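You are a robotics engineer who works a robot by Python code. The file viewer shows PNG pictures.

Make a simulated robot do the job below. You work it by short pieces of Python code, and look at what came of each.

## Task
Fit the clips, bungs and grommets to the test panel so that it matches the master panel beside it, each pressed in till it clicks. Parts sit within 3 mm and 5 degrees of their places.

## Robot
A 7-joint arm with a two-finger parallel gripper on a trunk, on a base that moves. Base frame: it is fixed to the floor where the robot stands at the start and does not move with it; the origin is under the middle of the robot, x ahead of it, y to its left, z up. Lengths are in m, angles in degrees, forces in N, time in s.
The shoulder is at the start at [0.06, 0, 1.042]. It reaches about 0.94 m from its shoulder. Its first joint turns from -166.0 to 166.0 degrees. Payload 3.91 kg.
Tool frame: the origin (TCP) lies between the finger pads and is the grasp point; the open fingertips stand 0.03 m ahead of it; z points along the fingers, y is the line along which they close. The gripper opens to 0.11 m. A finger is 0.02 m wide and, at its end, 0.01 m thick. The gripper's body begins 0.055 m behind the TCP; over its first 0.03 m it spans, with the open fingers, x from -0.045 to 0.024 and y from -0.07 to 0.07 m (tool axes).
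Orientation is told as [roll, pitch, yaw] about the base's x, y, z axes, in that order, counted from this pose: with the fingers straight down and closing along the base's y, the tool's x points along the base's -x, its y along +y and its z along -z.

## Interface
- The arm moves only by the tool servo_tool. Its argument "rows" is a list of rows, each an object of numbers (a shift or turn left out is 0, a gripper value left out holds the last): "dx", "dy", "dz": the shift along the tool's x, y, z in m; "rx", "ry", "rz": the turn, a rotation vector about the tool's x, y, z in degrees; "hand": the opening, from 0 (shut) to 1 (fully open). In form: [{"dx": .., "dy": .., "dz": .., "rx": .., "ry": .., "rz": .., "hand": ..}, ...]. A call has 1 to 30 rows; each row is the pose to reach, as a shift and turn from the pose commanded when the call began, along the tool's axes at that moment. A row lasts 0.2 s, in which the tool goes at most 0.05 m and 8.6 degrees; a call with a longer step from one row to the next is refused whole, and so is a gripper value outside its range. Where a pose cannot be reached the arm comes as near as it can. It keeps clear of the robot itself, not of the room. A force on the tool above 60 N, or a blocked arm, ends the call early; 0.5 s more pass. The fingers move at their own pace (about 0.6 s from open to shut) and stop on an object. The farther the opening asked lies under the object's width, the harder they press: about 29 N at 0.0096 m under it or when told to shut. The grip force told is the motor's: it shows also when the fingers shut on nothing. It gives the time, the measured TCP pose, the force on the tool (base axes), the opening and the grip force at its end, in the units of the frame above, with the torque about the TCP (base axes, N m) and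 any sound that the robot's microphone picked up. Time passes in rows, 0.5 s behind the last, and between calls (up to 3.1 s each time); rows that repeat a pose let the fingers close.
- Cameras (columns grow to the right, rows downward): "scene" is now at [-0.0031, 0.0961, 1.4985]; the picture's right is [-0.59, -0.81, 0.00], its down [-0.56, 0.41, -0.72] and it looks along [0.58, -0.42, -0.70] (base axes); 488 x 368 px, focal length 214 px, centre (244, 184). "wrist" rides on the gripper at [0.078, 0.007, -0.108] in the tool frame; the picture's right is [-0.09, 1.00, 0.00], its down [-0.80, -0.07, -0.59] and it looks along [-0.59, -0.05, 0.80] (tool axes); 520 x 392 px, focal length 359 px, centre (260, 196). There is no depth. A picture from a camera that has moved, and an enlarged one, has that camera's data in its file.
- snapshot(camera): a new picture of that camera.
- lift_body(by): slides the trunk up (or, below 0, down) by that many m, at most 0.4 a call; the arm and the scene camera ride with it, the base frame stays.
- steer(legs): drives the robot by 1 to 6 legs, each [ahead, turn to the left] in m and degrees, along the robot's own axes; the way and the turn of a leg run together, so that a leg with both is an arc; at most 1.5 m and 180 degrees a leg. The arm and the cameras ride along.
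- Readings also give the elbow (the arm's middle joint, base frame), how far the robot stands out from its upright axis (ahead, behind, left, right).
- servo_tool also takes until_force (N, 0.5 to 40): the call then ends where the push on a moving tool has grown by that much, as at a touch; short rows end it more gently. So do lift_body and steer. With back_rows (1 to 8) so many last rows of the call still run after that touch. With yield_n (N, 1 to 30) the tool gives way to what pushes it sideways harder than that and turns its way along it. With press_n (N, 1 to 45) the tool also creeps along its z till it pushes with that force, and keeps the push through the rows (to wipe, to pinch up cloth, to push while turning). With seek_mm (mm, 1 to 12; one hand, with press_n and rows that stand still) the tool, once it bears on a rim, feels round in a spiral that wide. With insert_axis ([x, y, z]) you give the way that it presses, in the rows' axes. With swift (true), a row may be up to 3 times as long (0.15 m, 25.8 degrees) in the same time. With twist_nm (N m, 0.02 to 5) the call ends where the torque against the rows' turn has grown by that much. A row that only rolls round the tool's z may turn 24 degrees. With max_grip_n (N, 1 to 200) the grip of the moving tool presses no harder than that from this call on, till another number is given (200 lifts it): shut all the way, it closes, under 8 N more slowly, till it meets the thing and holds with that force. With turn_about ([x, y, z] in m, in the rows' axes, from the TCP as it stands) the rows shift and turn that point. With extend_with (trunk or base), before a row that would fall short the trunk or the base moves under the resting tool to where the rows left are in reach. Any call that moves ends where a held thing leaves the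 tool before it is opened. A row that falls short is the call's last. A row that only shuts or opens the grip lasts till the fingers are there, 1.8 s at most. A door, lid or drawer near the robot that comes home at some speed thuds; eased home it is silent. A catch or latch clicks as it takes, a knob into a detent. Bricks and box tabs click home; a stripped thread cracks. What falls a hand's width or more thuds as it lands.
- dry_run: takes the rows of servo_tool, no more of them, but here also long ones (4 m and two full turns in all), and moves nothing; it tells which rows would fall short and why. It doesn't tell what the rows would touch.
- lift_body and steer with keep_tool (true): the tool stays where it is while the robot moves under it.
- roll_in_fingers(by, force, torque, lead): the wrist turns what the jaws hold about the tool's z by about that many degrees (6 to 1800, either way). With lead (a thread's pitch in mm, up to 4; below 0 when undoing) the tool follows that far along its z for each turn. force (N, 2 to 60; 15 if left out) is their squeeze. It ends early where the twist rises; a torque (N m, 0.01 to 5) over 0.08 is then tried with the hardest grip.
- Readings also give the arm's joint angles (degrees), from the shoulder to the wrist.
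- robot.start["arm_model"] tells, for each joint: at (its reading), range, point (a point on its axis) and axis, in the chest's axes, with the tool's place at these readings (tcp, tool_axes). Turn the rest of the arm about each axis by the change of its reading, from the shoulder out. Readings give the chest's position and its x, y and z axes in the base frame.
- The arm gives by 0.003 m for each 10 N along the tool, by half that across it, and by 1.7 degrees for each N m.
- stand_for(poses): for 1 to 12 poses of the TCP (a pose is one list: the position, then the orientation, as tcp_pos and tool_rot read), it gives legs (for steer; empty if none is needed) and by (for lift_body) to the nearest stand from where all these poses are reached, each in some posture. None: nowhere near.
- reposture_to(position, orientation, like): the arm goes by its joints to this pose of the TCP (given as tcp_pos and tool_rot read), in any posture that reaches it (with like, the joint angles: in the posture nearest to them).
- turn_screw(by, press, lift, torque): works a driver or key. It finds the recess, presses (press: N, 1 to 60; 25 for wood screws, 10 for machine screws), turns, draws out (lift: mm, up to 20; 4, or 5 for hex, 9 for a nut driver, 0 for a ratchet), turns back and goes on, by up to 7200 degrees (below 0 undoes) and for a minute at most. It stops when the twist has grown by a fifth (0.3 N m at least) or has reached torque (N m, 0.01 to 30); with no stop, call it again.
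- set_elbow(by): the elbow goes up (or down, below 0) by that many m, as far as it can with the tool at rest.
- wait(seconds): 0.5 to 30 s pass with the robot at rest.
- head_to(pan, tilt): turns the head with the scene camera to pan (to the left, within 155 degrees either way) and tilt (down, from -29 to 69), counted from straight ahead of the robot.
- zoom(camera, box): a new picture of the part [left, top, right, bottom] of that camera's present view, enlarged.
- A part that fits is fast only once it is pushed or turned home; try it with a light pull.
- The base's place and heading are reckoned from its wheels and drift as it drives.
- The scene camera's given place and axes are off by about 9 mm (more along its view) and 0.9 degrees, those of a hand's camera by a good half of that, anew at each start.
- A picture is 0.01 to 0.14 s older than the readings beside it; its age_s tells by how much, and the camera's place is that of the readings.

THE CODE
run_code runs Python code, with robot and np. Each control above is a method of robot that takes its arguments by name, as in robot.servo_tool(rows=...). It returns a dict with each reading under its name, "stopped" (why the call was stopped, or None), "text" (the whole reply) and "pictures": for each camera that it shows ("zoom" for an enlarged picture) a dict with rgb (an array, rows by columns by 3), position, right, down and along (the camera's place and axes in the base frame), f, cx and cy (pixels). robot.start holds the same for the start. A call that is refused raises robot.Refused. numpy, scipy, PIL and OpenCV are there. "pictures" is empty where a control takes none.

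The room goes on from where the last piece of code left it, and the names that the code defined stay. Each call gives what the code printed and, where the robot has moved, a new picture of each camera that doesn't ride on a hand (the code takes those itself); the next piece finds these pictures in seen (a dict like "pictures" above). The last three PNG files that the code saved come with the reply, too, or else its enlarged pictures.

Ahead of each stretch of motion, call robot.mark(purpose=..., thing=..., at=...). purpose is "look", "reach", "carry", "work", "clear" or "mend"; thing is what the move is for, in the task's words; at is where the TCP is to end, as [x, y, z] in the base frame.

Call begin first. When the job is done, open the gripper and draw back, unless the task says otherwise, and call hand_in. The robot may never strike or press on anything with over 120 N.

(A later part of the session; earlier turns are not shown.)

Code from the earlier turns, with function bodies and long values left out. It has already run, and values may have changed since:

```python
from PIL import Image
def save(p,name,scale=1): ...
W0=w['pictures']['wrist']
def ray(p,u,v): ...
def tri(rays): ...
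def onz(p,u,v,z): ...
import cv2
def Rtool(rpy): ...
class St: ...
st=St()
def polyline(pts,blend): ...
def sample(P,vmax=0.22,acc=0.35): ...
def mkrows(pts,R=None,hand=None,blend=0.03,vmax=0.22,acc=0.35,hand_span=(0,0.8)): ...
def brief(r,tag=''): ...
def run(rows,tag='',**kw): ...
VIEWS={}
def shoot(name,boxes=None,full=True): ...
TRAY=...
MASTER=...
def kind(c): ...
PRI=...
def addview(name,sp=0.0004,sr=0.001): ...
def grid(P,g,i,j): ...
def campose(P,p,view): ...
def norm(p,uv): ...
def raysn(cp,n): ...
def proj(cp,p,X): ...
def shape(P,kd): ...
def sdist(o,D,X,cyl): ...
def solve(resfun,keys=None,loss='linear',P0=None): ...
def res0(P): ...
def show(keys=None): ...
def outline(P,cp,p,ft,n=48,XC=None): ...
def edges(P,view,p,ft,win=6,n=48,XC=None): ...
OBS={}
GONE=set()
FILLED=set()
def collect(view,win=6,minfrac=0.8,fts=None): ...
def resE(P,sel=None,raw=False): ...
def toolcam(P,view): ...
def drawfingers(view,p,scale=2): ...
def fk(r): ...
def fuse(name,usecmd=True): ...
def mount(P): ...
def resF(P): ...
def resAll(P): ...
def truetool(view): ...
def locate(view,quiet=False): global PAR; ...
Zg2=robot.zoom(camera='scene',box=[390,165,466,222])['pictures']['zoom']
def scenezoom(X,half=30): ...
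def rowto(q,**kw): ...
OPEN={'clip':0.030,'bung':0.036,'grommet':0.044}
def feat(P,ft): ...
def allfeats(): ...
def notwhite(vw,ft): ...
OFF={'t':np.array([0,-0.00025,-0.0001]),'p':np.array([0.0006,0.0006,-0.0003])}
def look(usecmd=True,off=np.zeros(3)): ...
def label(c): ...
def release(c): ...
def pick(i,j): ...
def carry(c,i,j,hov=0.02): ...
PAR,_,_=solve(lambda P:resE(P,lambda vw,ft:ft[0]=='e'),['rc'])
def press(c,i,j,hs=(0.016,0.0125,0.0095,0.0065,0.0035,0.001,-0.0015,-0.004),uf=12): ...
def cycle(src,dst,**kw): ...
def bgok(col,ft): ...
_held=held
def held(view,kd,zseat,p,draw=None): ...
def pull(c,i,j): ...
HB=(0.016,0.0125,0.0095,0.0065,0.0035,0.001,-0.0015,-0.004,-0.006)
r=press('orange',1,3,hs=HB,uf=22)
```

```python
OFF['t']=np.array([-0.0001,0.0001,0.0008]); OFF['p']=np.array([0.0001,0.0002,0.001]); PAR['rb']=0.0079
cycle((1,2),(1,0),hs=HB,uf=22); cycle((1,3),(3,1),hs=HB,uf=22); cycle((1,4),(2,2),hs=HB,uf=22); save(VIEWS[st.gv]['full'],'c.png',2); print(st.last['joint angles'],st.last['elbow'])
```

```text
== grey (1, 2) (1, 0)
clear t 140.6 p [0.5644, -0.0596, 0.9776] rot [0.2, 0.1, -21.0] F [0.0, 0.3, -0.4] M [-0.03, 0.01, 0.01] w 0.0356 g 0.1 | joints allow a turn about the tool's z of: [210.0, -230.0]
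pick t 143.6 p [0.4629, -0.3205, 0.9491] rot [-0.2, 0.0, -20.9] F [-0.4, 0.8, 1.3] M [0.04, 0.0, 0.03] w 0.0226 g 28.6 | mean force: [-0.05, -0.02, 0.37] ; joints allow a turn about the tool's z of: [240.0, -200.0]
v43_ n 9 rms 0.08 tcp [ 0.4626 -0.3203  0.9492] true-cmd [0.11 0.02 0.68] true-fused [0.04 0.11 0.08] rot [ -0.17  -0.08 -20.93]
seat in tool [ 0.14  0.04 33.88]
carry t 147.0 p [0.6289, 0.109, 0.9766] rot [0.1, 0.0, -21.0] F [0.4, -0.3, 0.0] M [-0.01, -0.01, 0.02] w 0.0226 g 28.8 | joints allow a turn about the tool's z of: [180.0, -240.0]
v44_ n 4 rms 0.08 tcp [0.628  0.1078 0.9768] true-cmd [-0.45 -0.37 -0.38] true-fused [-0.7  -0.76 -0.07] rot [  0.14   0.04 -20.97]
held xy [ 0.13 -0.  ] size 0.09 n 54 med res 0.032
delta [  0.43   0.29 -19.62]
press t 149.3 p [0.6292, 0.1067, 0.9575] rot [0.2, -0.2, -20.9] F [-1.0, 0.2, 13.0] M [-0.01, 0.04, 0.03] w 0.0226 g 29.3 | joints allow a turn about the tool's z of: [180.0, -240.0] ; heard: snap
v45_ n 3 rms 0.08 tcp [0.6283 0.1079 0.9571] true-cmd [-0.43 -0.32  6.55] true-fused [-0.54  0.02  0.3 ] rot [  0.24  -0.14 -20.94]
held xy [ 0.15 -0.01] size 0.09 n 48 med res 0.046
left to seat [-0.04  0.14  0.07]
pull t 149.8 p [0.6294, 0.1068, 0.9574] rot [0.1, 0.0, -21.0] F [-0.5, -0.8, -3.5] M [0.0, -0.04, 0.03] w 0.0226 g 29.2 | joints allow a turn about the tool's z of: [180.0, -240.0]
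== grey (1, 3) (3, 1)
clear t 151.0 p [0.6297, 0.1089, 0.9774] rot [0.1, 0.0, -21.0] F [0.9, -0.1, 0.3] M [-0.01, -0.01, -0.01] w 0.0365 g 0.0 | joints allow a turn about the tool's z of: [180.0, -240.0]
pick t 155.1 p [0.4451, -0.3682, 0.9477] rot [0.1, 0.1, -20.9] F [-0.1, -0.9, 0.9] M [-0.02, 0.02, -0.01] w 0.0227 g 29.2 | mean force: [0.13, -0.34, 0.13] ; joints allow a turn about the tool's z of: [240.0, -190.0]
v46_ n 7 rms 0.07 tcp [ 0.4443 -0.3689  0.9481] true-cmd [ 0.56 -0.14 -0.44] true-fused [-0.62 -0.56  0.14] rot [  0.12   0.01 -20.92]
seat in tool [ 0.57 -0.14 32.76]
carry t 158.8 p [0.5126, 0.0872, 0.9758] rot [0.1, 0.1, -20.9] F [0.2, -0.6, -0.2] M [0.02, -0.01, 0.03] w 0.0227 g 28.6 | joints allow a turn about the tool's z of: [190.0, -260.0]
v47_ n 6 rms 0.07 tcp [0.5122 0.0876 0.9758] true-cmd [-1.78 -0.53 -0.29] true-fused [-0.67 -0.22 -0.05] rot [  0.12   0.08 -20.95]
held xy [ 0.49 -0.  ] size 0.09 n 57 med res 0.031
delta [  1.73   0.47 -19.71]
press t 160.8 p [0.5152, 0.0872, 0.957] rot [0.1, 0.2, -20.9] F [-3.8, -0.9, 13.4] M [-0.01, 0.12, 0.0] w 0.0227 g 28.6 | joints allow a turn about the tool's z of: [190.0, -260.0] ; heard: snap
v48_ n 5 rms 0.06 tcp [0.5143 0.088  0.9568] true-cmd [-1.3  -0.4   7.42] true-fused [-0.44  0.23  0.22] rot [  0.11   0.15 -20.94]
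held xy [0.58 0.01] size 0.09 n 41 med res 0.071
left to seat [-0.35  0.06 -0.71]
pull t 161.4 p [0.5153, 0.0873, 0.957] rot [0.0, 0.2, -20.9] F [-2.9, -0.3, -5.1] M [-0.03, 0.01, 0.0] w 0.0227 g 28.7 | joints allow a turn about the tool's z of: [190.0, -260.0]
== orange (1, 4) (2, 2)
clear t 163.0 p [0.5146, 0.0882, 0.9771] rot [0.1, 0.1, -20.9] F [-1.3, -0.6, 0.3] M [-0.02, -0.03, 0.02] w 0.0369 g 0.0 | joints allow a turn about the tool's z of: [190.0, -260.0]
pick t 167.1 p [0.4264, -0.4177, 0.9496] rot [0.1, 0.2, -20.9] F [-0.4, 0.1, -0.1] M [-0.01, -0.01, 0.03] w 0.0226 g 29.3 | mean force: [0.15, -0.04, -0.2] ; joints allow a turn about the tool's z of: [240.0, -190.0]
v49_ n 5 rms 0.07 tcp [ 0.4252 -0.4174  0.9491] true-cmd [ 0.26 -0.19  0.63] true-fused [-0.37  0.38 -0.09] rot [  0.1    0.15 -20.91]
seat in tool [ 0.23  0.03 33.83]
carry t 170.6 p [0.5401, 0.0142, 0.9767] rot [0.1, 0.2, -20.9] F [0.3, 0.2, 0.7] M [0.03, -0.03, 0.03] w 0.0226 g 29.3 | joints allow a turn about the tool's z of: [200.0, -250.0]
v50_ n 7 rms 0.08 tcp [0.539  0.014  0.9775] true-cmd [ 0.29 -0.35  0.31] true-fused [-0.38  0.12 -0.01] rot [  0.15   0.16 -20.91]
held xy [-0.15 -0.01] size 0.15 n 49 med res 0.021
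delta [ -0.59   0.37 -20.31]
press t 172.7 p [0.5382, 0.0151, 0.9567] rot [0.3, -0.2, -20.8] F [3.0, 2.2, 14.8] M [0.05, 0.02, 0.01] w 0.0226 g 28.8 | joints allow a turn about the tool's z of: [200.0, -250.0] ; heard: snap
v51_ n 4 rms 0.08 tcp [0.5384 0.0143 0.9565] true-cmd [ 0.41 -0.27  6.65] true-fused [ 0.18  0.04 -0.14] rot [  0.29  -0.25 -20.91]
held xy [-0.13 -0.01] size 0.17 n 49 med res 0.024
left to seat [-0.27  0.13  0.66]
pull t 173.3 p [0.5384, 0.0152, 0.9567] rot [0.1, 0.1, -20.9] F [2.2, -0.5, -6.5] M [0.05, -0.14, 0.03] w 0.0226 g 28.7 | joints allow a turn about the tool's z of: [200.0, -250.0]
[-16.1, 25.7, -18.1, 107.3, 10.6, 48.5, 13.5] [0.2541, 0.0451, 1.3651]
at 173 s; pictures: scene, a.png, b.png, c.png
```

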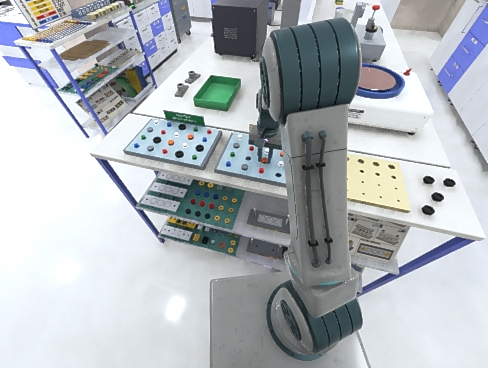

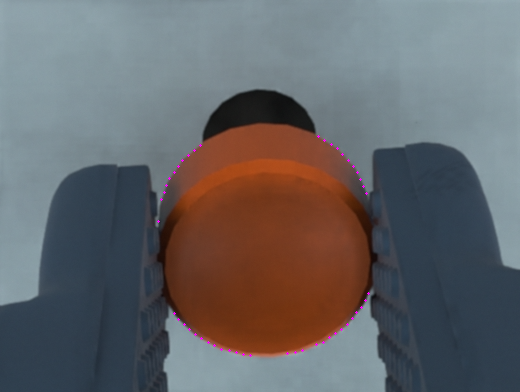

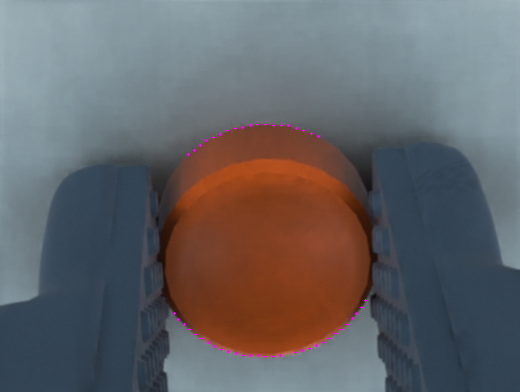

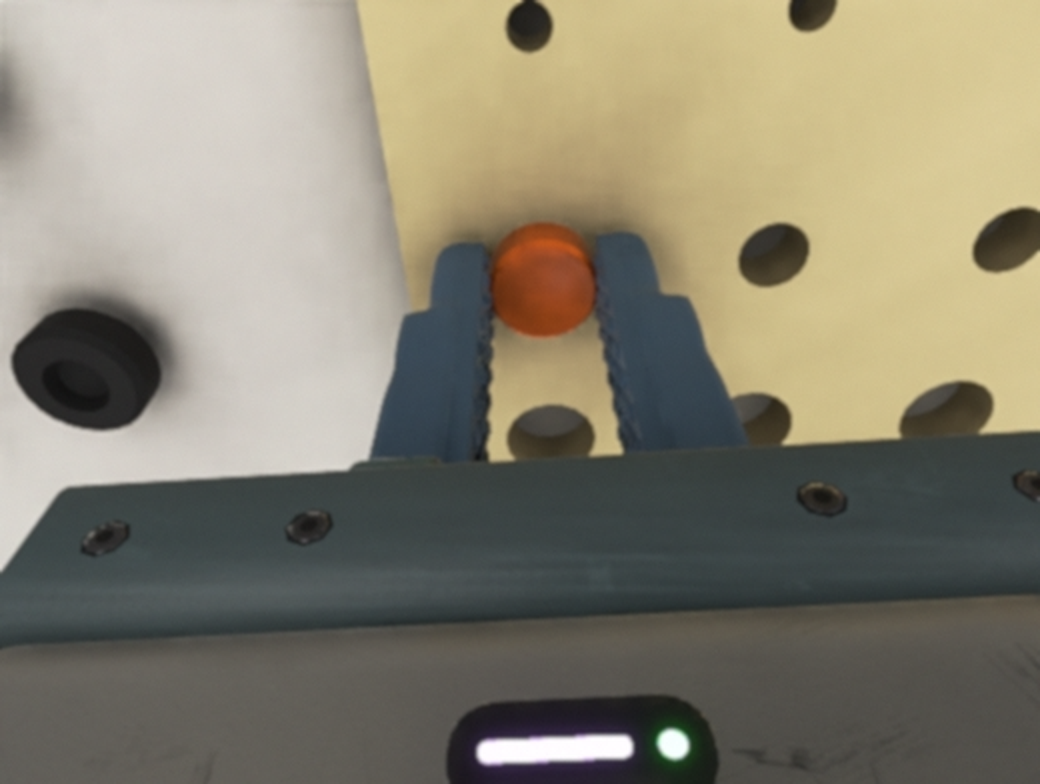

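```python
collect('s2',6); keys=['s2'+a+str(k) for a in 'tr' for k in range(3)]
PAR,_,_=solve(lambda P:resE(P,lambda vw,ft:vw=='s2' and notwhite(vw,ft)),keys)
for k,(a,b) in enumerate(zip([(262.5,77),(185,160),(96,245),(197,263.5)],[(478,591),(600,421),(749,237),(486,203)])):
    o1,D1=raysn(campose(PAR,VIEWS['v0']['full'],'v0'),norm(W0,np.array(a)/2)); o2,D2=raysn(campose(PAR,Zg2,'s2'),norm(Zg2,np.array(b)/2))
    X,e=tri([(o1,D1[0]/np.linalg.norm(D1[0])),(o2,D2[0]/np.linalg.norm(D2[0]))]); print(X,np.array(e))
    PAR['gx%d'%k],PAR['gy%d'%k]=X[:2]; PAR['gz']=X[2]+0.0047
PAR['gr']=0.016;PAR['gh']=0.0095
gk=['gz','gr','gh']+['g%s%d'%(a,k) for a in 'xy' for k in range(4)]
G4=[('g',k) for k in range(4)]
for win in (12,5):
    for vw in ('v0','v16_','v19_','v28_','v37_','v46_','v49_','s2'): collect(vw,win,0.5,G4)
    PAR,SD,_=solve(lambda P:resE(P,lambda vw,ft:ft[0]=='g'),gk)
show(gk)
for k,d in resE(PAR,lambda vw,ft:ft[0]=='g',raw=True): print(k,len(d),'%.2f %.2f'%(d.mean()*1e3,d.std()*1e3),end=' | ')
p,e=OBS[('v49_',('g',3))]
im=np.clip((p['rgb']/255.)**0.55*255,0,255).astype(np.uint8)
for q in e: cv2.circle(im,(int(q[0]),int(q[1])),1,(255,0,255),-1)
Image.fromarray(im).save('a.png')
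save(VIEWS['v19_']['full'],'b.png')
rr=[]
for k in range(4): rr.append(rowto(feat(PAR,('g',k))[0]+[0,0,0.08])); rr.append(rowto(feat(PAR,('g',k))[0]+[0,0,0.0332]))
print(robot.dry_run(rows=rr)['text'])
```

```text
[ 0.2908 -0.4567  0.9115] [0.0003 0.0003]
[ 0.3341 -0.5174  0.9119] [0. 0.]
[ 0.3853 -0.5955  0.9114] [0.0003 0.0003]
[ 0.4034 -0.5337  0.9113] [0.0003 0.0003]
gz 0.9168(0.0002), gr 0.0158(0.0001), gh 0.0092(0.0003), gx0 0.2910(0.0001), gx1 0.3341(0.0001), gx2 0.3852(0.0002), gx3 0.4034(0.0001), gy0 -0.4562(0.0001), gy1 -0.5173(0.0002), gy2 -0.5948(0.0002), gy3 -0.5330(0.0002)
('v0', ('g', 0)) 48 -0.06 0.05 | ('v0', ('g', 1)) 40 -0.06 0.07 | ('v0', ('g', 2)) 35 -0.06 0.06 | ('v0', ('g', 3)) 36 -0.12 0.09 | ('v19_', ('g', 0)) 34 0.05 0.05 | ('v49_', ('g', 3)) 33 0.04 0.08 | ('s2', ('g', 0)) 37 -0.07 0.24 | ('s2', ('g', 1)) 36 -0.01 0.18 | ('s2', ('g', 2)) 36 0.07 0.20 | ('s2', ('g', 3)) 35 -0.02 0.21 | every row is in reach
at 173 s; pictures: scene, a.png, b.png
```

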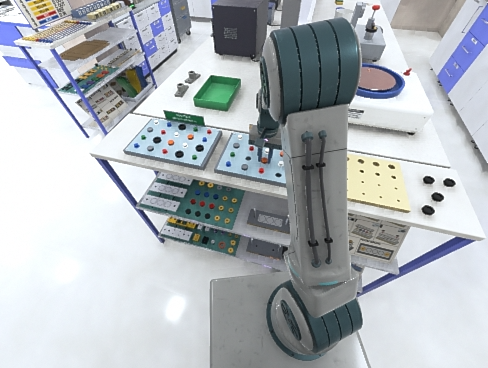

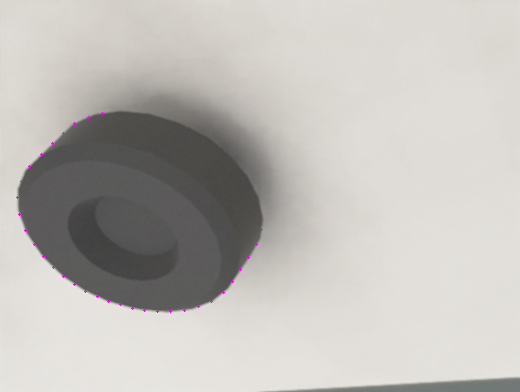

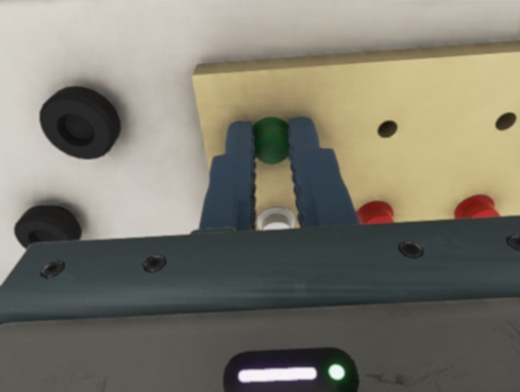

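```python
def notwhite(vw,ft):
    if ft[0]=='t' and TRAY[ft[1]][ft[2]]=='white': return False
    if ft[0]=='f' and MASTER[ft[1]][ft[2]]=='white': return False
    return not(vw[0]=='s' and ft==('p',0,2))
def pickg(k):
    X=feat(PAR,('g',k))[0]; G=X+[0,0,0.0332]-OFF['t']
    robot.mark(purpose='reach',thing='grommet',at=list(X+[0,0,0.0332]))
    zc=0.992
    rows=mkrows([[st.p[0],st.p[1],zc],[G[0],G[1],zc-0.005],G],hand=OPEN['grommet']/0.11,blend=[(0.02,0.04),(0.05,0.022)])
    rows+=[dict(rows[-1]),dict(rows[-1],hand=0.0)]
    r=run(rows,'pick'); GONE.add(('g',k)); st.cur='grommet'
    name,tp,tR=look(off=OFF['t']); st.seat=tR.T@(X-tp); print('seat in tool',(st.seat*1e3).round(2)); st.gv=name
    return r
OFF['t']=np.array([0.0002,0.0,0.001]); OFF['p']=np.array([-0.0002,-0.0001,0.0009])
release('orange'); r=pickg(2); save(VIEWS[st.gv]['full'],'b.png',1)
assert r['stopped'] is None and 0.028<r['width']<0.033
carry('grommet',0,2); save(scenezoom(grid(PAR,'p',0,2)+[0,0,0.02]),'c.png',2)
```

```text
clear t 175.4 p [0.5392, 0.0141, 0.9772] rot [0.1, 0.0, -20.9] F [-0.3, -0.3, 0.6] M [0.01, -0.01, -0.02] w 0.0368 g 0.1 | joints allow a turn about the tool's z of: [200.0, -250.0]
pick t 180.1 p [0.3841, -0.5952, 0.9402] rot [0.0, -0.1, -21.2] F [0.1, -1.0, 0.0] M [-0.04, 0.01, -0.01] w 0.0002 g 23.2 | mean force: [-0.11, 0.1, 0.01] ; joints allow a turn about the tool's z of: [230.0, -140.0]
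v52_ n 1 rms 0.06 tcp [ 0.385  -0.594   0.9405] true-cmd [-0.16  0.75 -0.33] true-fused [0.32 0.48 0.04] rot [  0.03  -0.09 -21.21]
seat in tool [-0.37 -0.66 32.87]
Traceback (most recent call last):
  File "code30", line 17, in <module>
    assert r['stopped'] is None and 0.028<r['width']<0.033
           ^^^^^^^^^^^^^^^^^^^^^^^^^^^^^^^^^^^^^^^^^^^^^^^
AssertionError
at 180 s; pictures: scene, b.png
```

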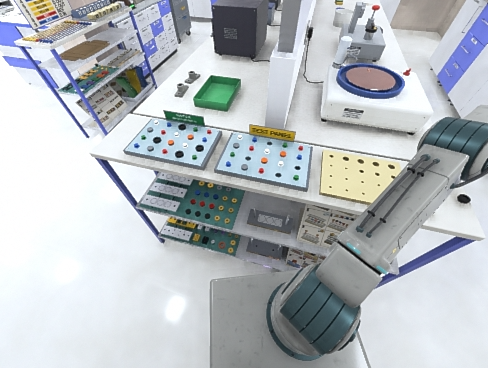

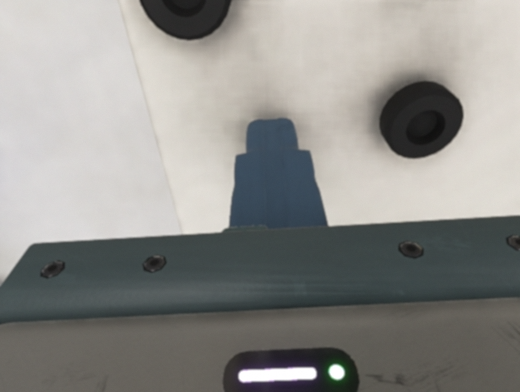

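```python
print(st.last['text'])
V=VIEWS['v52_']
zz=robot.zoom(camera='wrist',box=[100,0,280,135])['pictures']['zoom']
Image.fromarray(np.clip((zz['rgb']/255.)**0.7*255,0,255).astype(np.uint8)).resize((1040,784),Image.LANCZOS).save('a.png')
Zg3=robot.zoom(camera='scene',box=[428,175,488,220])['pictures']['zoom']
Image.fromarray(np.clip((Zg3['rgb']/255.)**0.7*255,0,255).astype(np.uint8)).resize((976,736),Image.LANCZOS).save('b.png')
VIEWS['s3']={'pics':[Zg3,robot.zoom(camera='scene',box=[210,120,316,200])['pictures']['zoom'],robot.zoom(camera='scene',box=[314,140,414,216])['pictures']['zoom']],'fts':allfeats()}; addview('s3',0.001,0.002)
save(VIEWS['s3']['pics'][1],'c.png',2)
collect('s3',6); PAR,_,_=solve(lambda P:resE(P,lambda vw,ft:vw=='s3' and notwhite(vw,ft)),['s3'+a+str(k) for a in 'tr' for k in range(3)])
m=(Zg3['rgb'].max(2)<70); m[:,:150]=False; m[:110]=False; ys,xs=np.nonzero(m); print(xs.mean(),ys.mean(),len(xs))
o,D=raysn(campose(PAR,Zg3,'s3'),norm(Zg3,[xs.mean()+.5,ys.mean()+.5])); Xn=o+D[0]*(0.9118-o[2])/D[0,2]; print(Xn)
tp,tR=truetool('v52_'); print(tR.T@(Xn-tp))
```

```text
t: 180.1
tcp_pos: [0.3841, -0.5952, 0.9402]
tool_rot: [0.0, -0.1, -21.2]
ft_force: [0.1, -1.0, 0.0]
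mean force: [-0.11, 0.1, 0.01]
moment: [-0.04, 0.01, -0.01]
width: 0.0002
grip_force: 23.2
joint angles: [51.7, 57.0, -22.5, 53.6, 19.7, 72.5, -49.3]
elbow: [0.2581, -0.2736, 1.2149]
joints allow a turn about the tool's z of: [230.0, -140.0]
trunk travel left (down, up): [-0.484, 0.126]
robot x, y, heading: [-0.0006, -0.0029, -0.1]
stands out: [0.435, 0.25, 0.258, 0.656]
chest position: [-0.0006, 0.0003, 1.0385]
chest axes: [[1.0, 0.0001, -0.0001], [-0.0001, 1.0, 0.0002], [0.0001, -0.0002, 1.0]]
head pan, tilt: [-5.0, 52.1]
289.08781051415366 195.89861351819758 6924
[ 0.3179 -0.5948  0.9118]
[ 0.0623 -0.025   0.0286]
at 180 s; pictures: a.png, b.png, c.png
```

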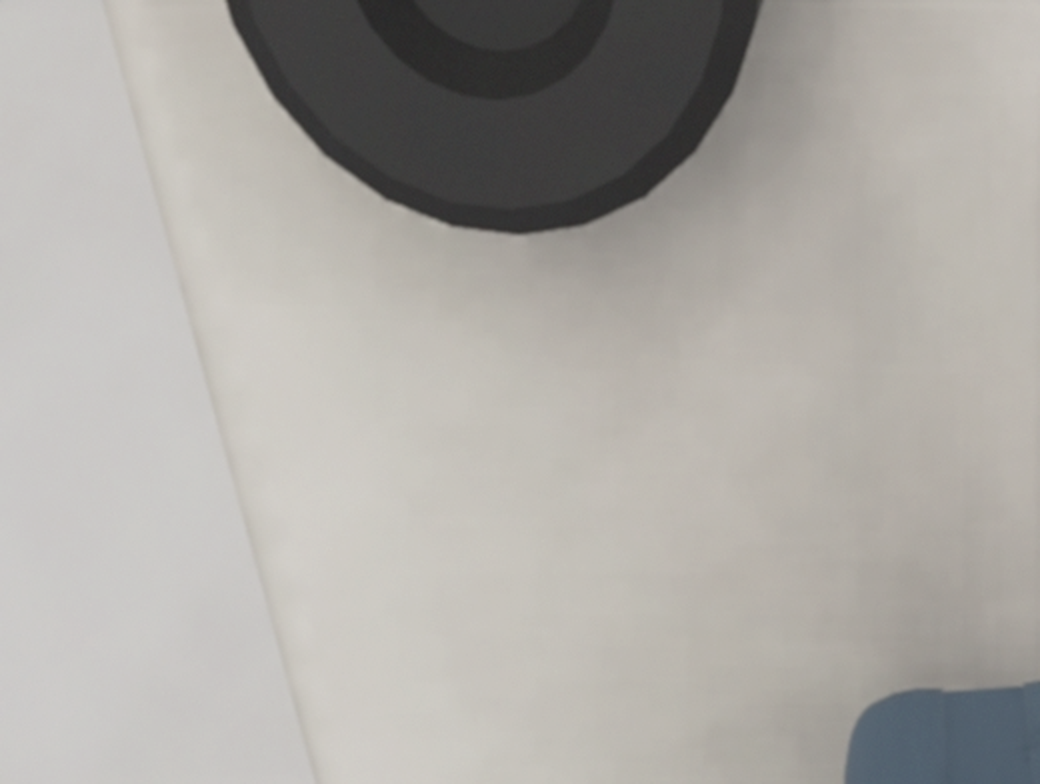

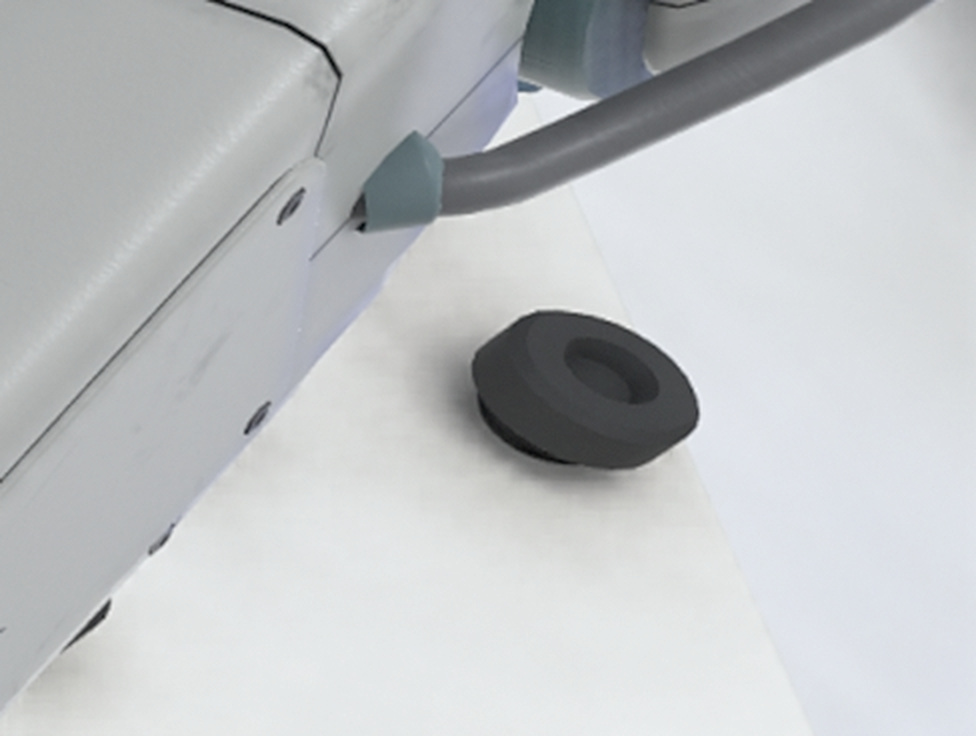

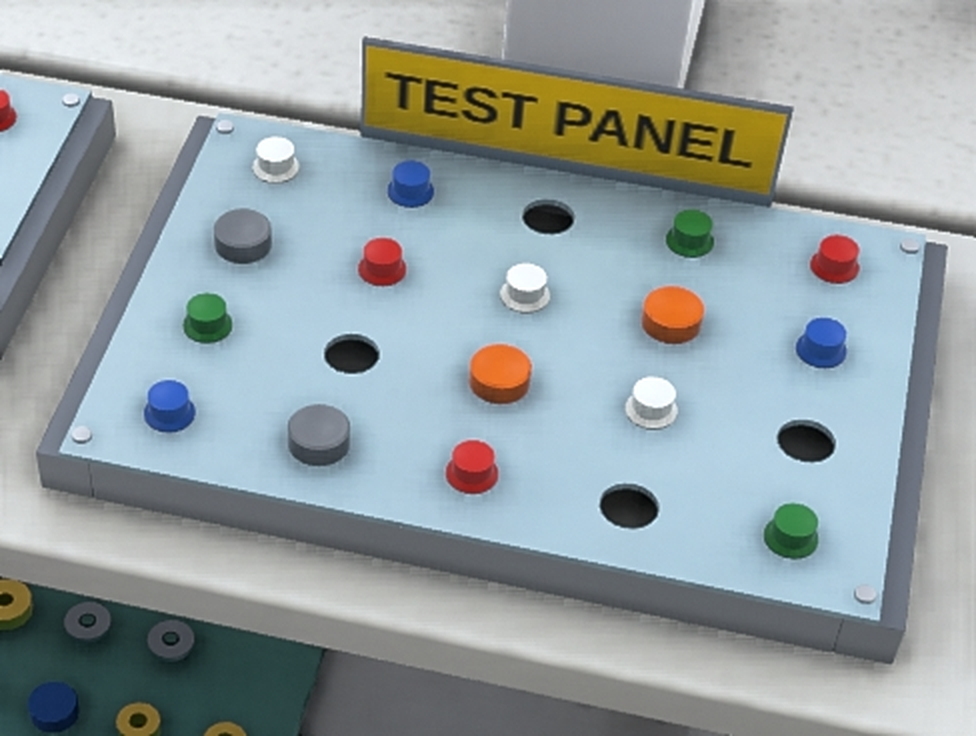

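```python
GONE.discard(('g',2))
for k in [k for k in OBS if k[1]==('g',2)]: OBS.pop(k)
PAR['gx2'],PAR['gy2']=Xn[:2]; PRI['gx2']=(Xn[0],0.05); PRI['gy2']=(Xn[1],0.05)
def refit_g(k,views):
    global PAR
    for win in (12,5):
        for vw in views: collect(vw,win,0.4,[('g',k)])
        PAR,_,_=solve(lambda P:resE(P,lambda vw,ft:ft==('g',k) and vw in views),['gx%d'%k,'gy%d'%k])
    print('grommet',k,feat(PAR,('g',k))[0],[(q,len(d),round(d.mean()*1e3,2),round(d.std()*1e3,2)) for q,d in resE(PAR,lambda vw,ft:ft==('g',k) and vw in views,True)])
refit_g(2,['s3'])
X=feat(PAR,('g',2))[0]; G=X+[0,0,0.0332]-OFF['t']
robot.mark(purpose='mend',thing='grommet',at=list(X+[0,0,0.0332]))
r=run(mkrows([[st.p[0],st.p[1],0.972],[G[0],G[1],0.972],G+[0,0,0.02]],hand=0.046/0.11,blend=[(0.016,0.025),(0.025,0.01)],acc=0.25,hand_span=(0.0,0.6)),'re-reach')
name,tp,tR=look(off=OFF['t']); save(VIEWS[name]['full'],'a.png',2)
refit_g(2,[name]); print('in tool',tR.T@(feat(PAR,('g',2))[0]-tp)*1e3)
```

```text
grommet 2 [ 0.3184 -0.5963  0.9076] [(('s3', ('g', 2)), 33, np.float64(0.06), np.float64(0.2))]
re-reach t 182.0 p [0.3182, -0.5957, 0.961] rot [0.0, -0.1, -21.2] F [-1.3, -0.2, -0.6] M [0.03, 0.0, 0.01] w 0.0462 g 0.0 | joints allow a turn about the tool's z of: [250.0, -140.0]
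v53_ n 2 rms 0.08 tcp [ 0.3179 -0.5953  0.9607] true-cmd [-0.48  0.97 -0.1 ] true-fused [-0.32  0.37  0.24] rot [  0.02  -0.1  -21.27]
grommet 2 [ 0.3185 -0.5963  0.9076] [(('v53_', ('g', 2)), 46, np.float64(0.05), np.float64(0.05))]
in tool [-0.726  -0.7058 53.1004]
at 182 s; pictures: scene, a.png
```

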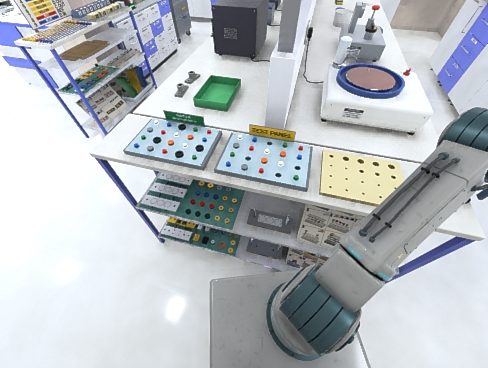

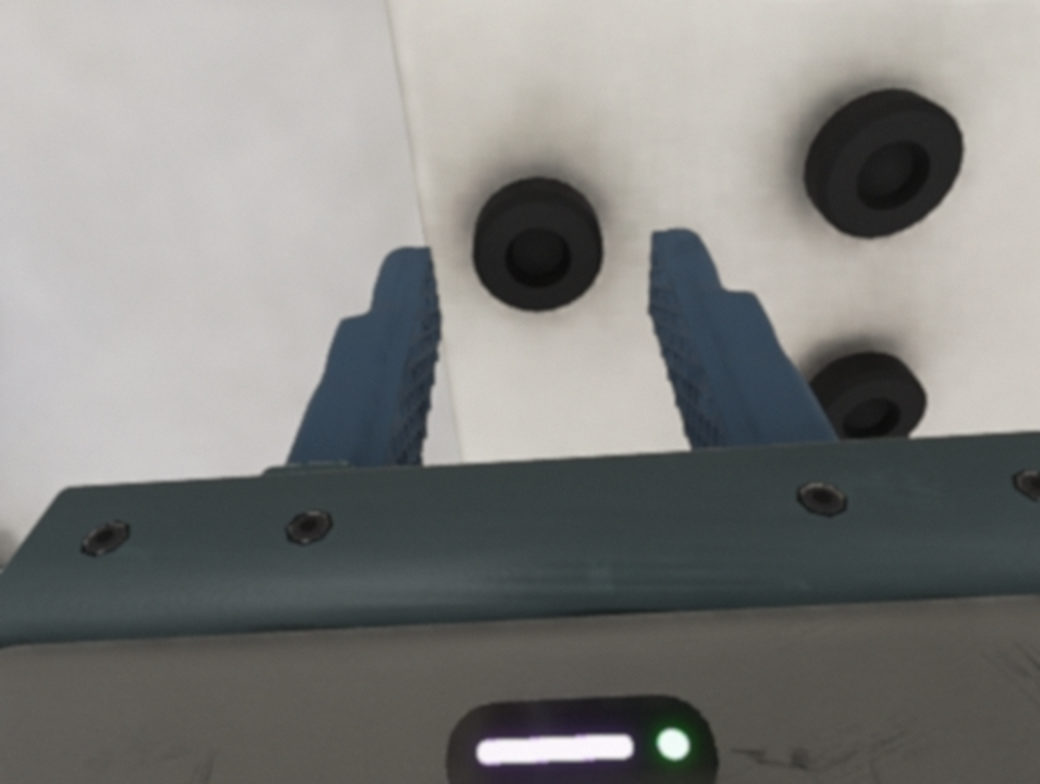

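```python
def grasp_g(k,tp):
    X=feat(PAR,('g',k))[0]; G=st.p+(X+[0,0,0.033]-tp)
    rows=mkrows([G],acc=0.2,hand=0.040/0.11,hand_span=(0,1))
    rows+=[dict(rows[-1],hand=h/0.11) for h in (0.034,0.028,0.0)]
    r=run(rows,'grasp'); GONE.add(('g',k)); st.cur='grommet'
    name,tp,tR=look(off=OFF['t']); st.seat=tR.T@(X-tp); print('seat in tool',(st.seat*1e3).round(2)); st.gv=name
    return r
r=grasp_g(2,tp); save(VIEWS[st.gv]['full'],'b.png',1)
assert r['stopped'] is None and 0.028<r['width']<0.033
carry('grommet',0,2); save(scenezoom(grid(PAR,'p',0,2)+[0,0,0.02]),'c.png',2)
```

```text
grasp t 184.3 p [0.3193, -0.5983, 0.9407] rot [0.1, -0.1, -21.2] F [0.0, 0.9, -0.1] M [-0.02, 0.01, 0.02] w 0.0304 g 28.9 | mean force: [-0.01, -0.28, 0.26] ; joints allow a turn about the tool's z of: [250.0, -140.0]
no features
v54_ n 0 rms 0.00 tcp [ 0.3191 -0.5975  0.9401] true-cmd [ 0.18 -0.3  -0.58] true-fused [0. 0. 0.] rot [  0.17  -0.09 -21.27]
seat in tool [ 1.13  0.84 32.52]
carry t 188.7 p [0.633, -0.021, 0.9748] rot [0.1, -0.1, -21.2] F [-0.6, 0.4, -0.3] M [0.02, -0.01, 0.0] w 0.0305 g 28.0 | joints allow a turn about the tool's z of: [190.0, -230.0]
v55_ n 3 rms 0.06 tcp [ 0.6326 -0.0213  0.9747] true-cmd [-0.06  0.77 -1.11] true-fused [-0.02 -0.3  -0.33] rot [  0.1   -0.12 -21.28]
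held xy [ 1.04 -0.13] size 0.02 n 25 med res 0.039
delta [ -0.07  -0.65 -18.89]
at 189 s; pictures: scene, b.png, a.png, c.png
```

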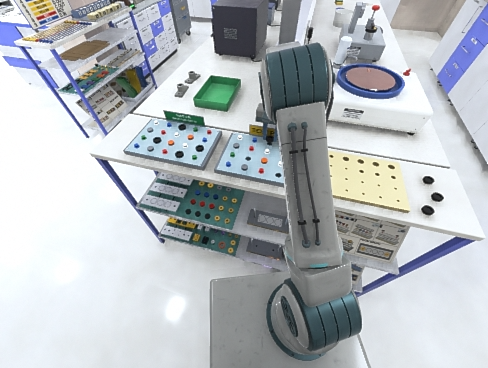

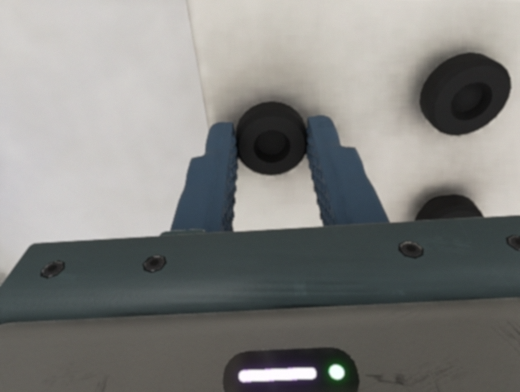

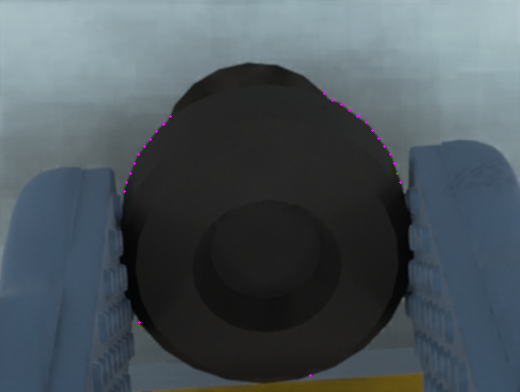

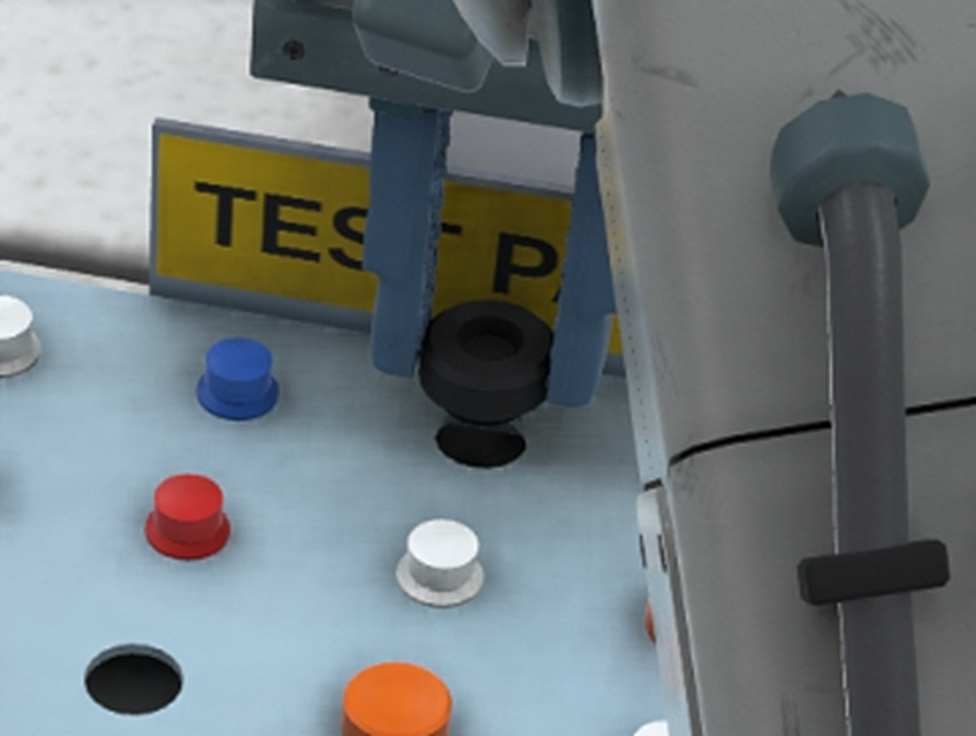

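```python
HG=(0.015,0.011,0.0075,0.0045,0.0015,-0.0015,-0.0045,-0.0075)
r=press('grommet',0,2,hs=HG,uf=26)
if st.snap: print(pull('grommet',0,2))
save(scenezoom(grid(PAR,'p',0,2)+[0,0,0.01]),'c.png',2)
```

```text
press t 190.6 p [0.6323, -0.022, 0.9557] rot [0.2, -0.1, -21.3] F [-0.6, 1.9, 14.0] M [0.01, 0.15, -0.04] w 0.0305 g 28.1 | joints allow a turn about the tool's z of: [190.0, -230.0] ; heard: snap
v56_ n 2 rms 0.06 tcp [ 0.6323 -0.0219  0.9562] true-cmd [-0.56  0.68  7.61] true-fused [-0.21  0.29  0.06] rot [  0.26  -0.17 -21.27]
held xy [ 0.93 -0.09] size 0.06 n 26 med res 0.026
left to seat [ 0.25 -0.09 -0.32]
pull t 191.2 p [0.6324, -0.022, 0.9557] rot [0.2, -0.2, -21.1] F [-0.8, 0.7, -4.2] M [0.05, -0.1, 0.03] w 0.0305 g 28.0 | joints allow a turn about the tool's z of: [190.0, -230.0]
True
at 191 s; pictures: scene, b.png, c.png
```

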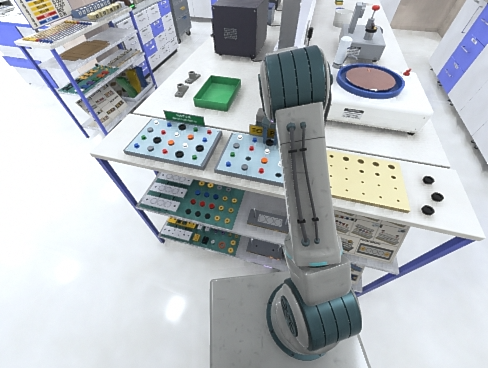

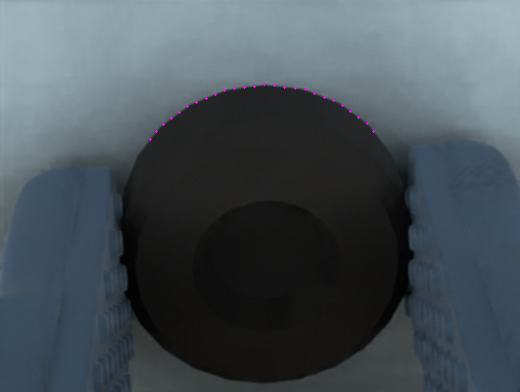

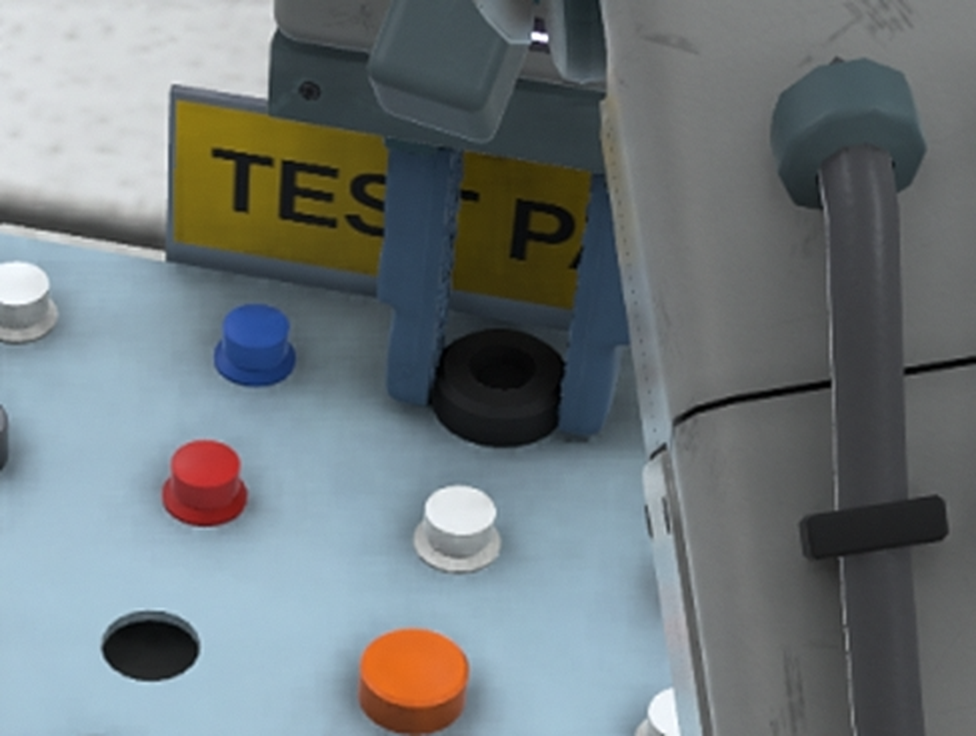

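```python
def reach_g(k):
    X=feat(PAR,('g',k))[0]; G=X+[0,0,0.033]-OFF['t']
    robot.mark(purpose='reach',thing='grommet',at=list(X+[0,0,0.033]))
    r=run(mkrows([[st.p[0],st.p[1],0.992],[G[0],G[1],0.985],G+[0,0,0.02]],hand=0.046/0.11,blend=[(0.02,0.04),(0.05,0.016)]),'reach')
    assert r['stopped'] is None
    name,tp,tR=look(off=OFF['t']); save(VIEWS[name]['full'],'c.png',1)
    assert (name,('g',k)) in OBS
    refit_g(k,[name]); d=tR.T@(feat(PAR,('g',k))[0]-tp); print('in tool',d*1e3); assert np.linalg.norm(d[:2])<0.003
    return tp
def cycle_g(k,dst):
    assert MASTER[dst[0]][dst[1]]=='grommet' and ('p',)+dst not in FILLED
    print('== grommet',k,dst)
    r=release(st.cur); assert r['stopped'] is None
    tp=reach_g(k); r=grasp_g(k,tp)
    assert r['stopped'] is None and 0.028<r['width']<0.033
    r=carry('grommet',*dst); assert r['stopped'] is None and np.linalg.norm(st.delta[:2])<0.003 and abs(st.delta[2]+0.02)<0.0025 and r['width']>0.028
    r=press('grommet',*dst,hs=HG,uf=26); assert st.snap and abs(st.res[2])<0.0013
    assert pull('grommet',*dst)
OFF['t']=np.array([0.0,0.0004,0.0007]); OFF['p']=np.array([-0.0002,0.0003,0.0003])
cycle_g(3,(2,1))
```

```text
== grommet 3 (2, 1)
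clear t 192.9 p [0.6331, -0.0225, 0.9785] rot [0.2, -0.2, -21.1] F [-0.2, 0.0, -0.5] M [-0.03, 0.01, -0.02] w 0.0445 g 0.1 | joints allow a turn about the tool's z of: [190.0, -230.0]
reach t 196.7 p [0.4021, -0.5349, 0.9613] rot [0.3, -0.2, -21.1] F [-0.5, 0.4, 0.3] M [0.01, 0.05, -0.01] w 0.0445 g 0.0 | joints allow a turn about the tool's z of: [240.0, -160.0]
v57_ n 2 rms 0.10 tcp [ 0.4028 -0.5336  0.9609] true-cmd [-0.6  -0.63  0.3 ] true-fused [ 0.24 -0.16  0.78] rot [  0.31  -0.11 -21.22]
grommet 3 [ 0.4034 -0.5329  0.9076] [(('v57_', ('g', 3)), 35, np.float64(0.02), np.float64(0.05))]
in tool [-0.2273  0.5532 53.3025]
grasp t 198.7 p [0.4042, -0.5332, 0.9388] rot [0.3, -0.1, -21.3] F [-0.2, 0.9, -0.5] M [0.01, 0.03, 0.0] w 0.0305 g 29.0 | mean force: [-0.07, 0.14, 0.42] ; joints allow a turn about the tool's z of: [240.0, -160.0]
no features
v58_ n 0 rms 0.00 tcp [ 0.4039 -0.5327  0.9397] true-cmd [-0.1  -0.43 -0.61] true-fused [ 0.  0. -0.] rot [  0.2   -0.11 -21.28]
seat in tool [ 0.46 -0.48 32.08]
carry t 203.0 p [0.5607, 0.0697, 0.9757] rot [0.3, 0.0, -21.3] F [0.1, -0.2, 0.4] M [0.04, 0.04, 0.0] w 0.0305 g 29.0 | joints allow a turn about the tool's z of: [190.0, -250.0]
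v59_ n 5 rms 0.06 tcp [0.5607 0.0705 0.9758] true-cmd [0.17 0.39 0.39] true-fused [0.35 0.11 0.34] rot [  0.18  -0.05 -21.25]
held xy [-0.12  0.  ] size 0.09 n 44 med res 0.032
delta [ -0.78  -0.26 -20.39]
press t 204.8 p [0.5604, 0.0699, 0.9556] rot [0.3, -0.2, -21.3] F [-0.7, 2.2, 17.0] M [-0.07, 0.1, -0.05] w 0.0305 g 28.7 | joints allow a turn about the tool's z of: [190.0, -250.0] ; heard: snap
v60_ n 3 rms 0.07 tcp [0.5599 0.0703 0.955 ] true-cmd [0.01 0.69 7.79] true-fused [-0.21 -0.27 -0.53] rot [  0.19  -0.22 -21.28]
held xy [-0.16 -0.01] size 0.08 n 44 med res 0.026
left to seat [-0.13  0.03  0.4 ]
pull t 205.5 p [0.5605, 0.0699, 0.9556] rot [0.2, -0.1, -21.3] F [1.7, 2.0, -6.9] M [0.0, -0.1, -0.04] w 0.0305 g 28.7 | joints allow a turn about the tool's z of: [190.0, -250.0]
at 206 s; pictures: scene, c.png, a.png, b.png
```

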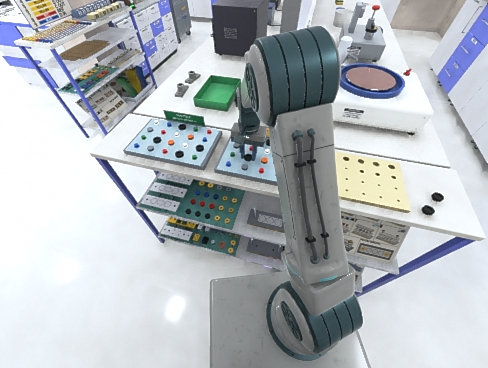

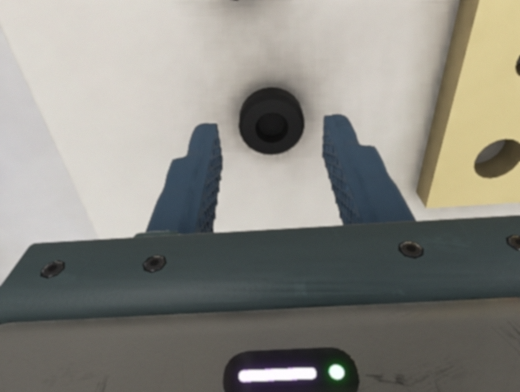

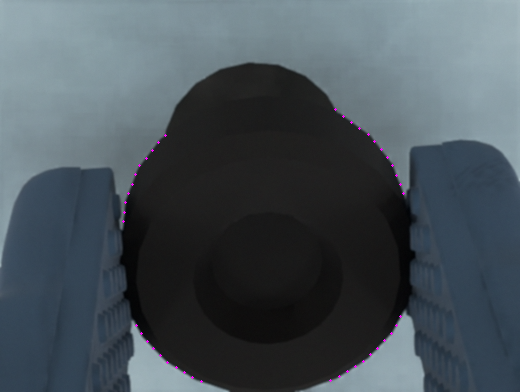

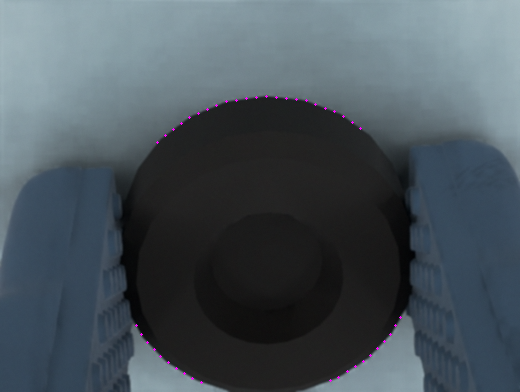

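```python
cycle_g(1,(2,4)); cycle_g(0,(3,3))
```

```text
== grommet 1 (2, 4)
clear t 207.2 p [0.5609, 0.0692, 0.9754] rot [0.2, -0.1, -21.3] F [0.2, -0.2, 0.5] M [0.03, -0.01, 0.02] w 0.0443 g 0.1 | joints allow a turn about the tool's z of: [190.0, -250.0]
reach t 211.3 p [0.3336, -0.5167, 0.961] rot [0.3, -0.1, -21.3] F [0.1, -0.2, 0.5] M [-0.02, 0.02, -0.02] w 0.0443 g 0.0 | joints allow a turn about the tool's z of: [250.0, -170.0]
v61_ n 2 rms 0.05 tcp [ 0.3339 -0.5178  0.9606] true-cmd [-0.2  -0.49 -0.02] true-fused [ 0.29 -0.17  0.12] rot [  0.27  -0.14 -21.28]
grommet 1 [ 0.3341 -0.5173  0.9076] [(('v61_', ('g', 1)), 46, np.float64(-0.0), np.float64(0.05))]
in tool [ 0.1285  0.2823 52.9789]
grasp t 213.8 p [0.3343, -0.5192, 0.9407] rot [0.3, -0.1, -21.3] F [0.7, 1.2, 0.7] M [-0.01, -0.02, 0.04] w 0.0301 g 28.7 | mean force: [-0.11, 0.35, -0.04] ; joints allow a turn about the tool's z of: [250.0, -170.0]
no features
v62_ n 0 rms 0.00 tcp [ 0.3338 -0.5181  0.9405] true-cmd [-0.52 -1.31 -0.12] true-fused [ 0.  0. -0.] rot [  0.21  -0.12 -21.27]
seat in tool [ 0.06  0.76 32.9 ]
carry t 217.3 p [0.4952, -0.0976, 0.9755] rot [0.3, -0.1, -21.3] F [-0.4, 0.0, -0.5] M [0.02, -0.01, -0.03] w 0.0301 g 28.9 | joints allow a turn about the tool's z of: [220.0, -240.0]
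v63_ n 3 rms 0.04 tcp [ 0.4954 -0.0981  0.9761] true-cmd [ 0.15 -0.72 -0.12] true-fused [ 0.29 -0.06  0.46] rot [  0.19  -0.09 -21.29]
held xy [-0.29 -0.12] size 0.06 n 44 med res 0.028
delta [ -0.52   0.88 -19.88]
press t 219.1 p [0.4952, -0.0971, 0.9574] rot [0.4, -0.2, -21.4] F [-0.7, 0.2, 18.9] M [0.05, 0.12, -0.03] w 0.0303 g 29.2 | joints allow a turn about the tool's z of: [220.0, -240.0] ; heard: snap
v64_ n 2 rms 0.04 tcp [ 0.4947 -0.0971  0.9563] true-cmd [-0.23 -0.34  7.72] true-fused [-0.56 -0.63 -0.09] rot [  0.31  -0.2  -21.35]
held xy [-0.31 -0.04] size 0.06 n 44 med res 0.030
left to seat [ 0.1  -0.12 -0.05]
pull t 219.8 p [0.4953, -0.0971, 0.9574] rot [0.3, -0.1, -21.3] F [0.5, 0.1, -7.2] M [0.02, -0.1, 0.02] w 0.0303 g 29.0 | joints allow a turn about the tool's z of: [220.0, -240.0]
== grommet 0 (3, 3)
clear t 221.5 p [0.4953, -0.0969, 0.9788] rot [0.3, 0.0, -21.3] F [0.0, 0.2, 1.4] M [-0.01, 0.02, 0.0] w 0.0445 g 0.1 | joints allow a turn about the tool's z of: [220.0, -240.0]
reach t 224.8 p [0.2915, -0.4575, 0.9599] rot [0.3, 0.0, -21.3] F [-0.3, -0.4, 0.9] M [-0.03, 0.01, -0.01] w 0.0445 g 0.1 | joints allow a turn about the tool's z of: [260.0, -180.0]
v65_ n 3 rms 0.04 tcp [ 0.2911 -0.4569  0.9605] true-cmd [ 0.16 -0.68 -0.14] true-fused [-0.14  0.04  0.15] rot [  0.27  -0.06 -21.3 ]
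grommet 0 [ 0.291  -0.4562  0.9076] [(('v65_', ('g', 0)), 45, np.float64(0.02), np.float64(0.04))]
in tool [ 0.4416  0.3343 52.8589]
grasp t 227.3 p [0.2915, -0.4568, 0.9408] rot [0.3, 0.0, -21.3] F [-0.1, -0.3, -0.3] M [0.03, -0.02, 0.0] w 0.0306 g 28.7 | mean force: [-0.24, 0.04, 0.1] ; joints allow a turn about the tool's z of: [260.0, -180.0]
v66_ n 1 rms 0.03 tcp [ 0.2907 -0.4558  0.9402] true-cmd [-0.14 -0.29 -0.59] true-fused [-0.34  0.71 -0.07] rot [  0.18  -0.04 -21.24]
seat in tool [-0.4  -0.37 32.55]
carry t 230.8 p [0.47, -0.0232, 0.9765] rot [0.3, 0.0, -21.3] F [0.2, -1.0, -0.6] M [0.0, 0.0, 0.03] w 0.0306 g 28.8 | joints allow a turn about the tool's z of: [210.0, -200.0]
v67_ n 3 rms 0.07 tcp [ 0.4704 -0.0236  0.9765] true-cmd [ 0.59 -0.29  0.68] true-fused [ 0.26 -0.47  0.68] rot [  0.24  -0.03 -21.31]
held xy [-0.67 -0.03] size 0.07 n 42 med res 0.033
delta [ -0.9    0.3  -20.68]
press t 232.7 p [0.47, -0.0233, 0.956] rot [0.4, -0.2, -21.3] F [-0.7, 0.0, 20.2] M [0.07, 0.11, 0.01] w 0.0306 g 28.9 | joints allow a turn about the tool's z of: [210.0, -250.0] ; heard: snap
v68_ n 2 rms 0.05 tcp [ 0.4695 -0.0233  0.9556] true-cmd [ 0.35 -0.02  8.18] true-fused [ 0.18 -0.08  0.27] rot [  0.34  -0.2  -21.29]
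held xy [-0.68 -0.03] size 0.07 n 45 med res 0.032
left to seat [-0.07  0.01  0.3 ]
pull t 233.4 p [0.47, -0.0233, 0.9561] rot [0.4, -0.1, -21.3] F [2.4, 0.3, -7.3] M [0.07, -0.11, 0.03] w 0.0306 g 28.9 | joints allow a turn about the tool's z of: [210.0, -250.0]
at 233 s; pictures: scene, c.png, a.png, b.png
```

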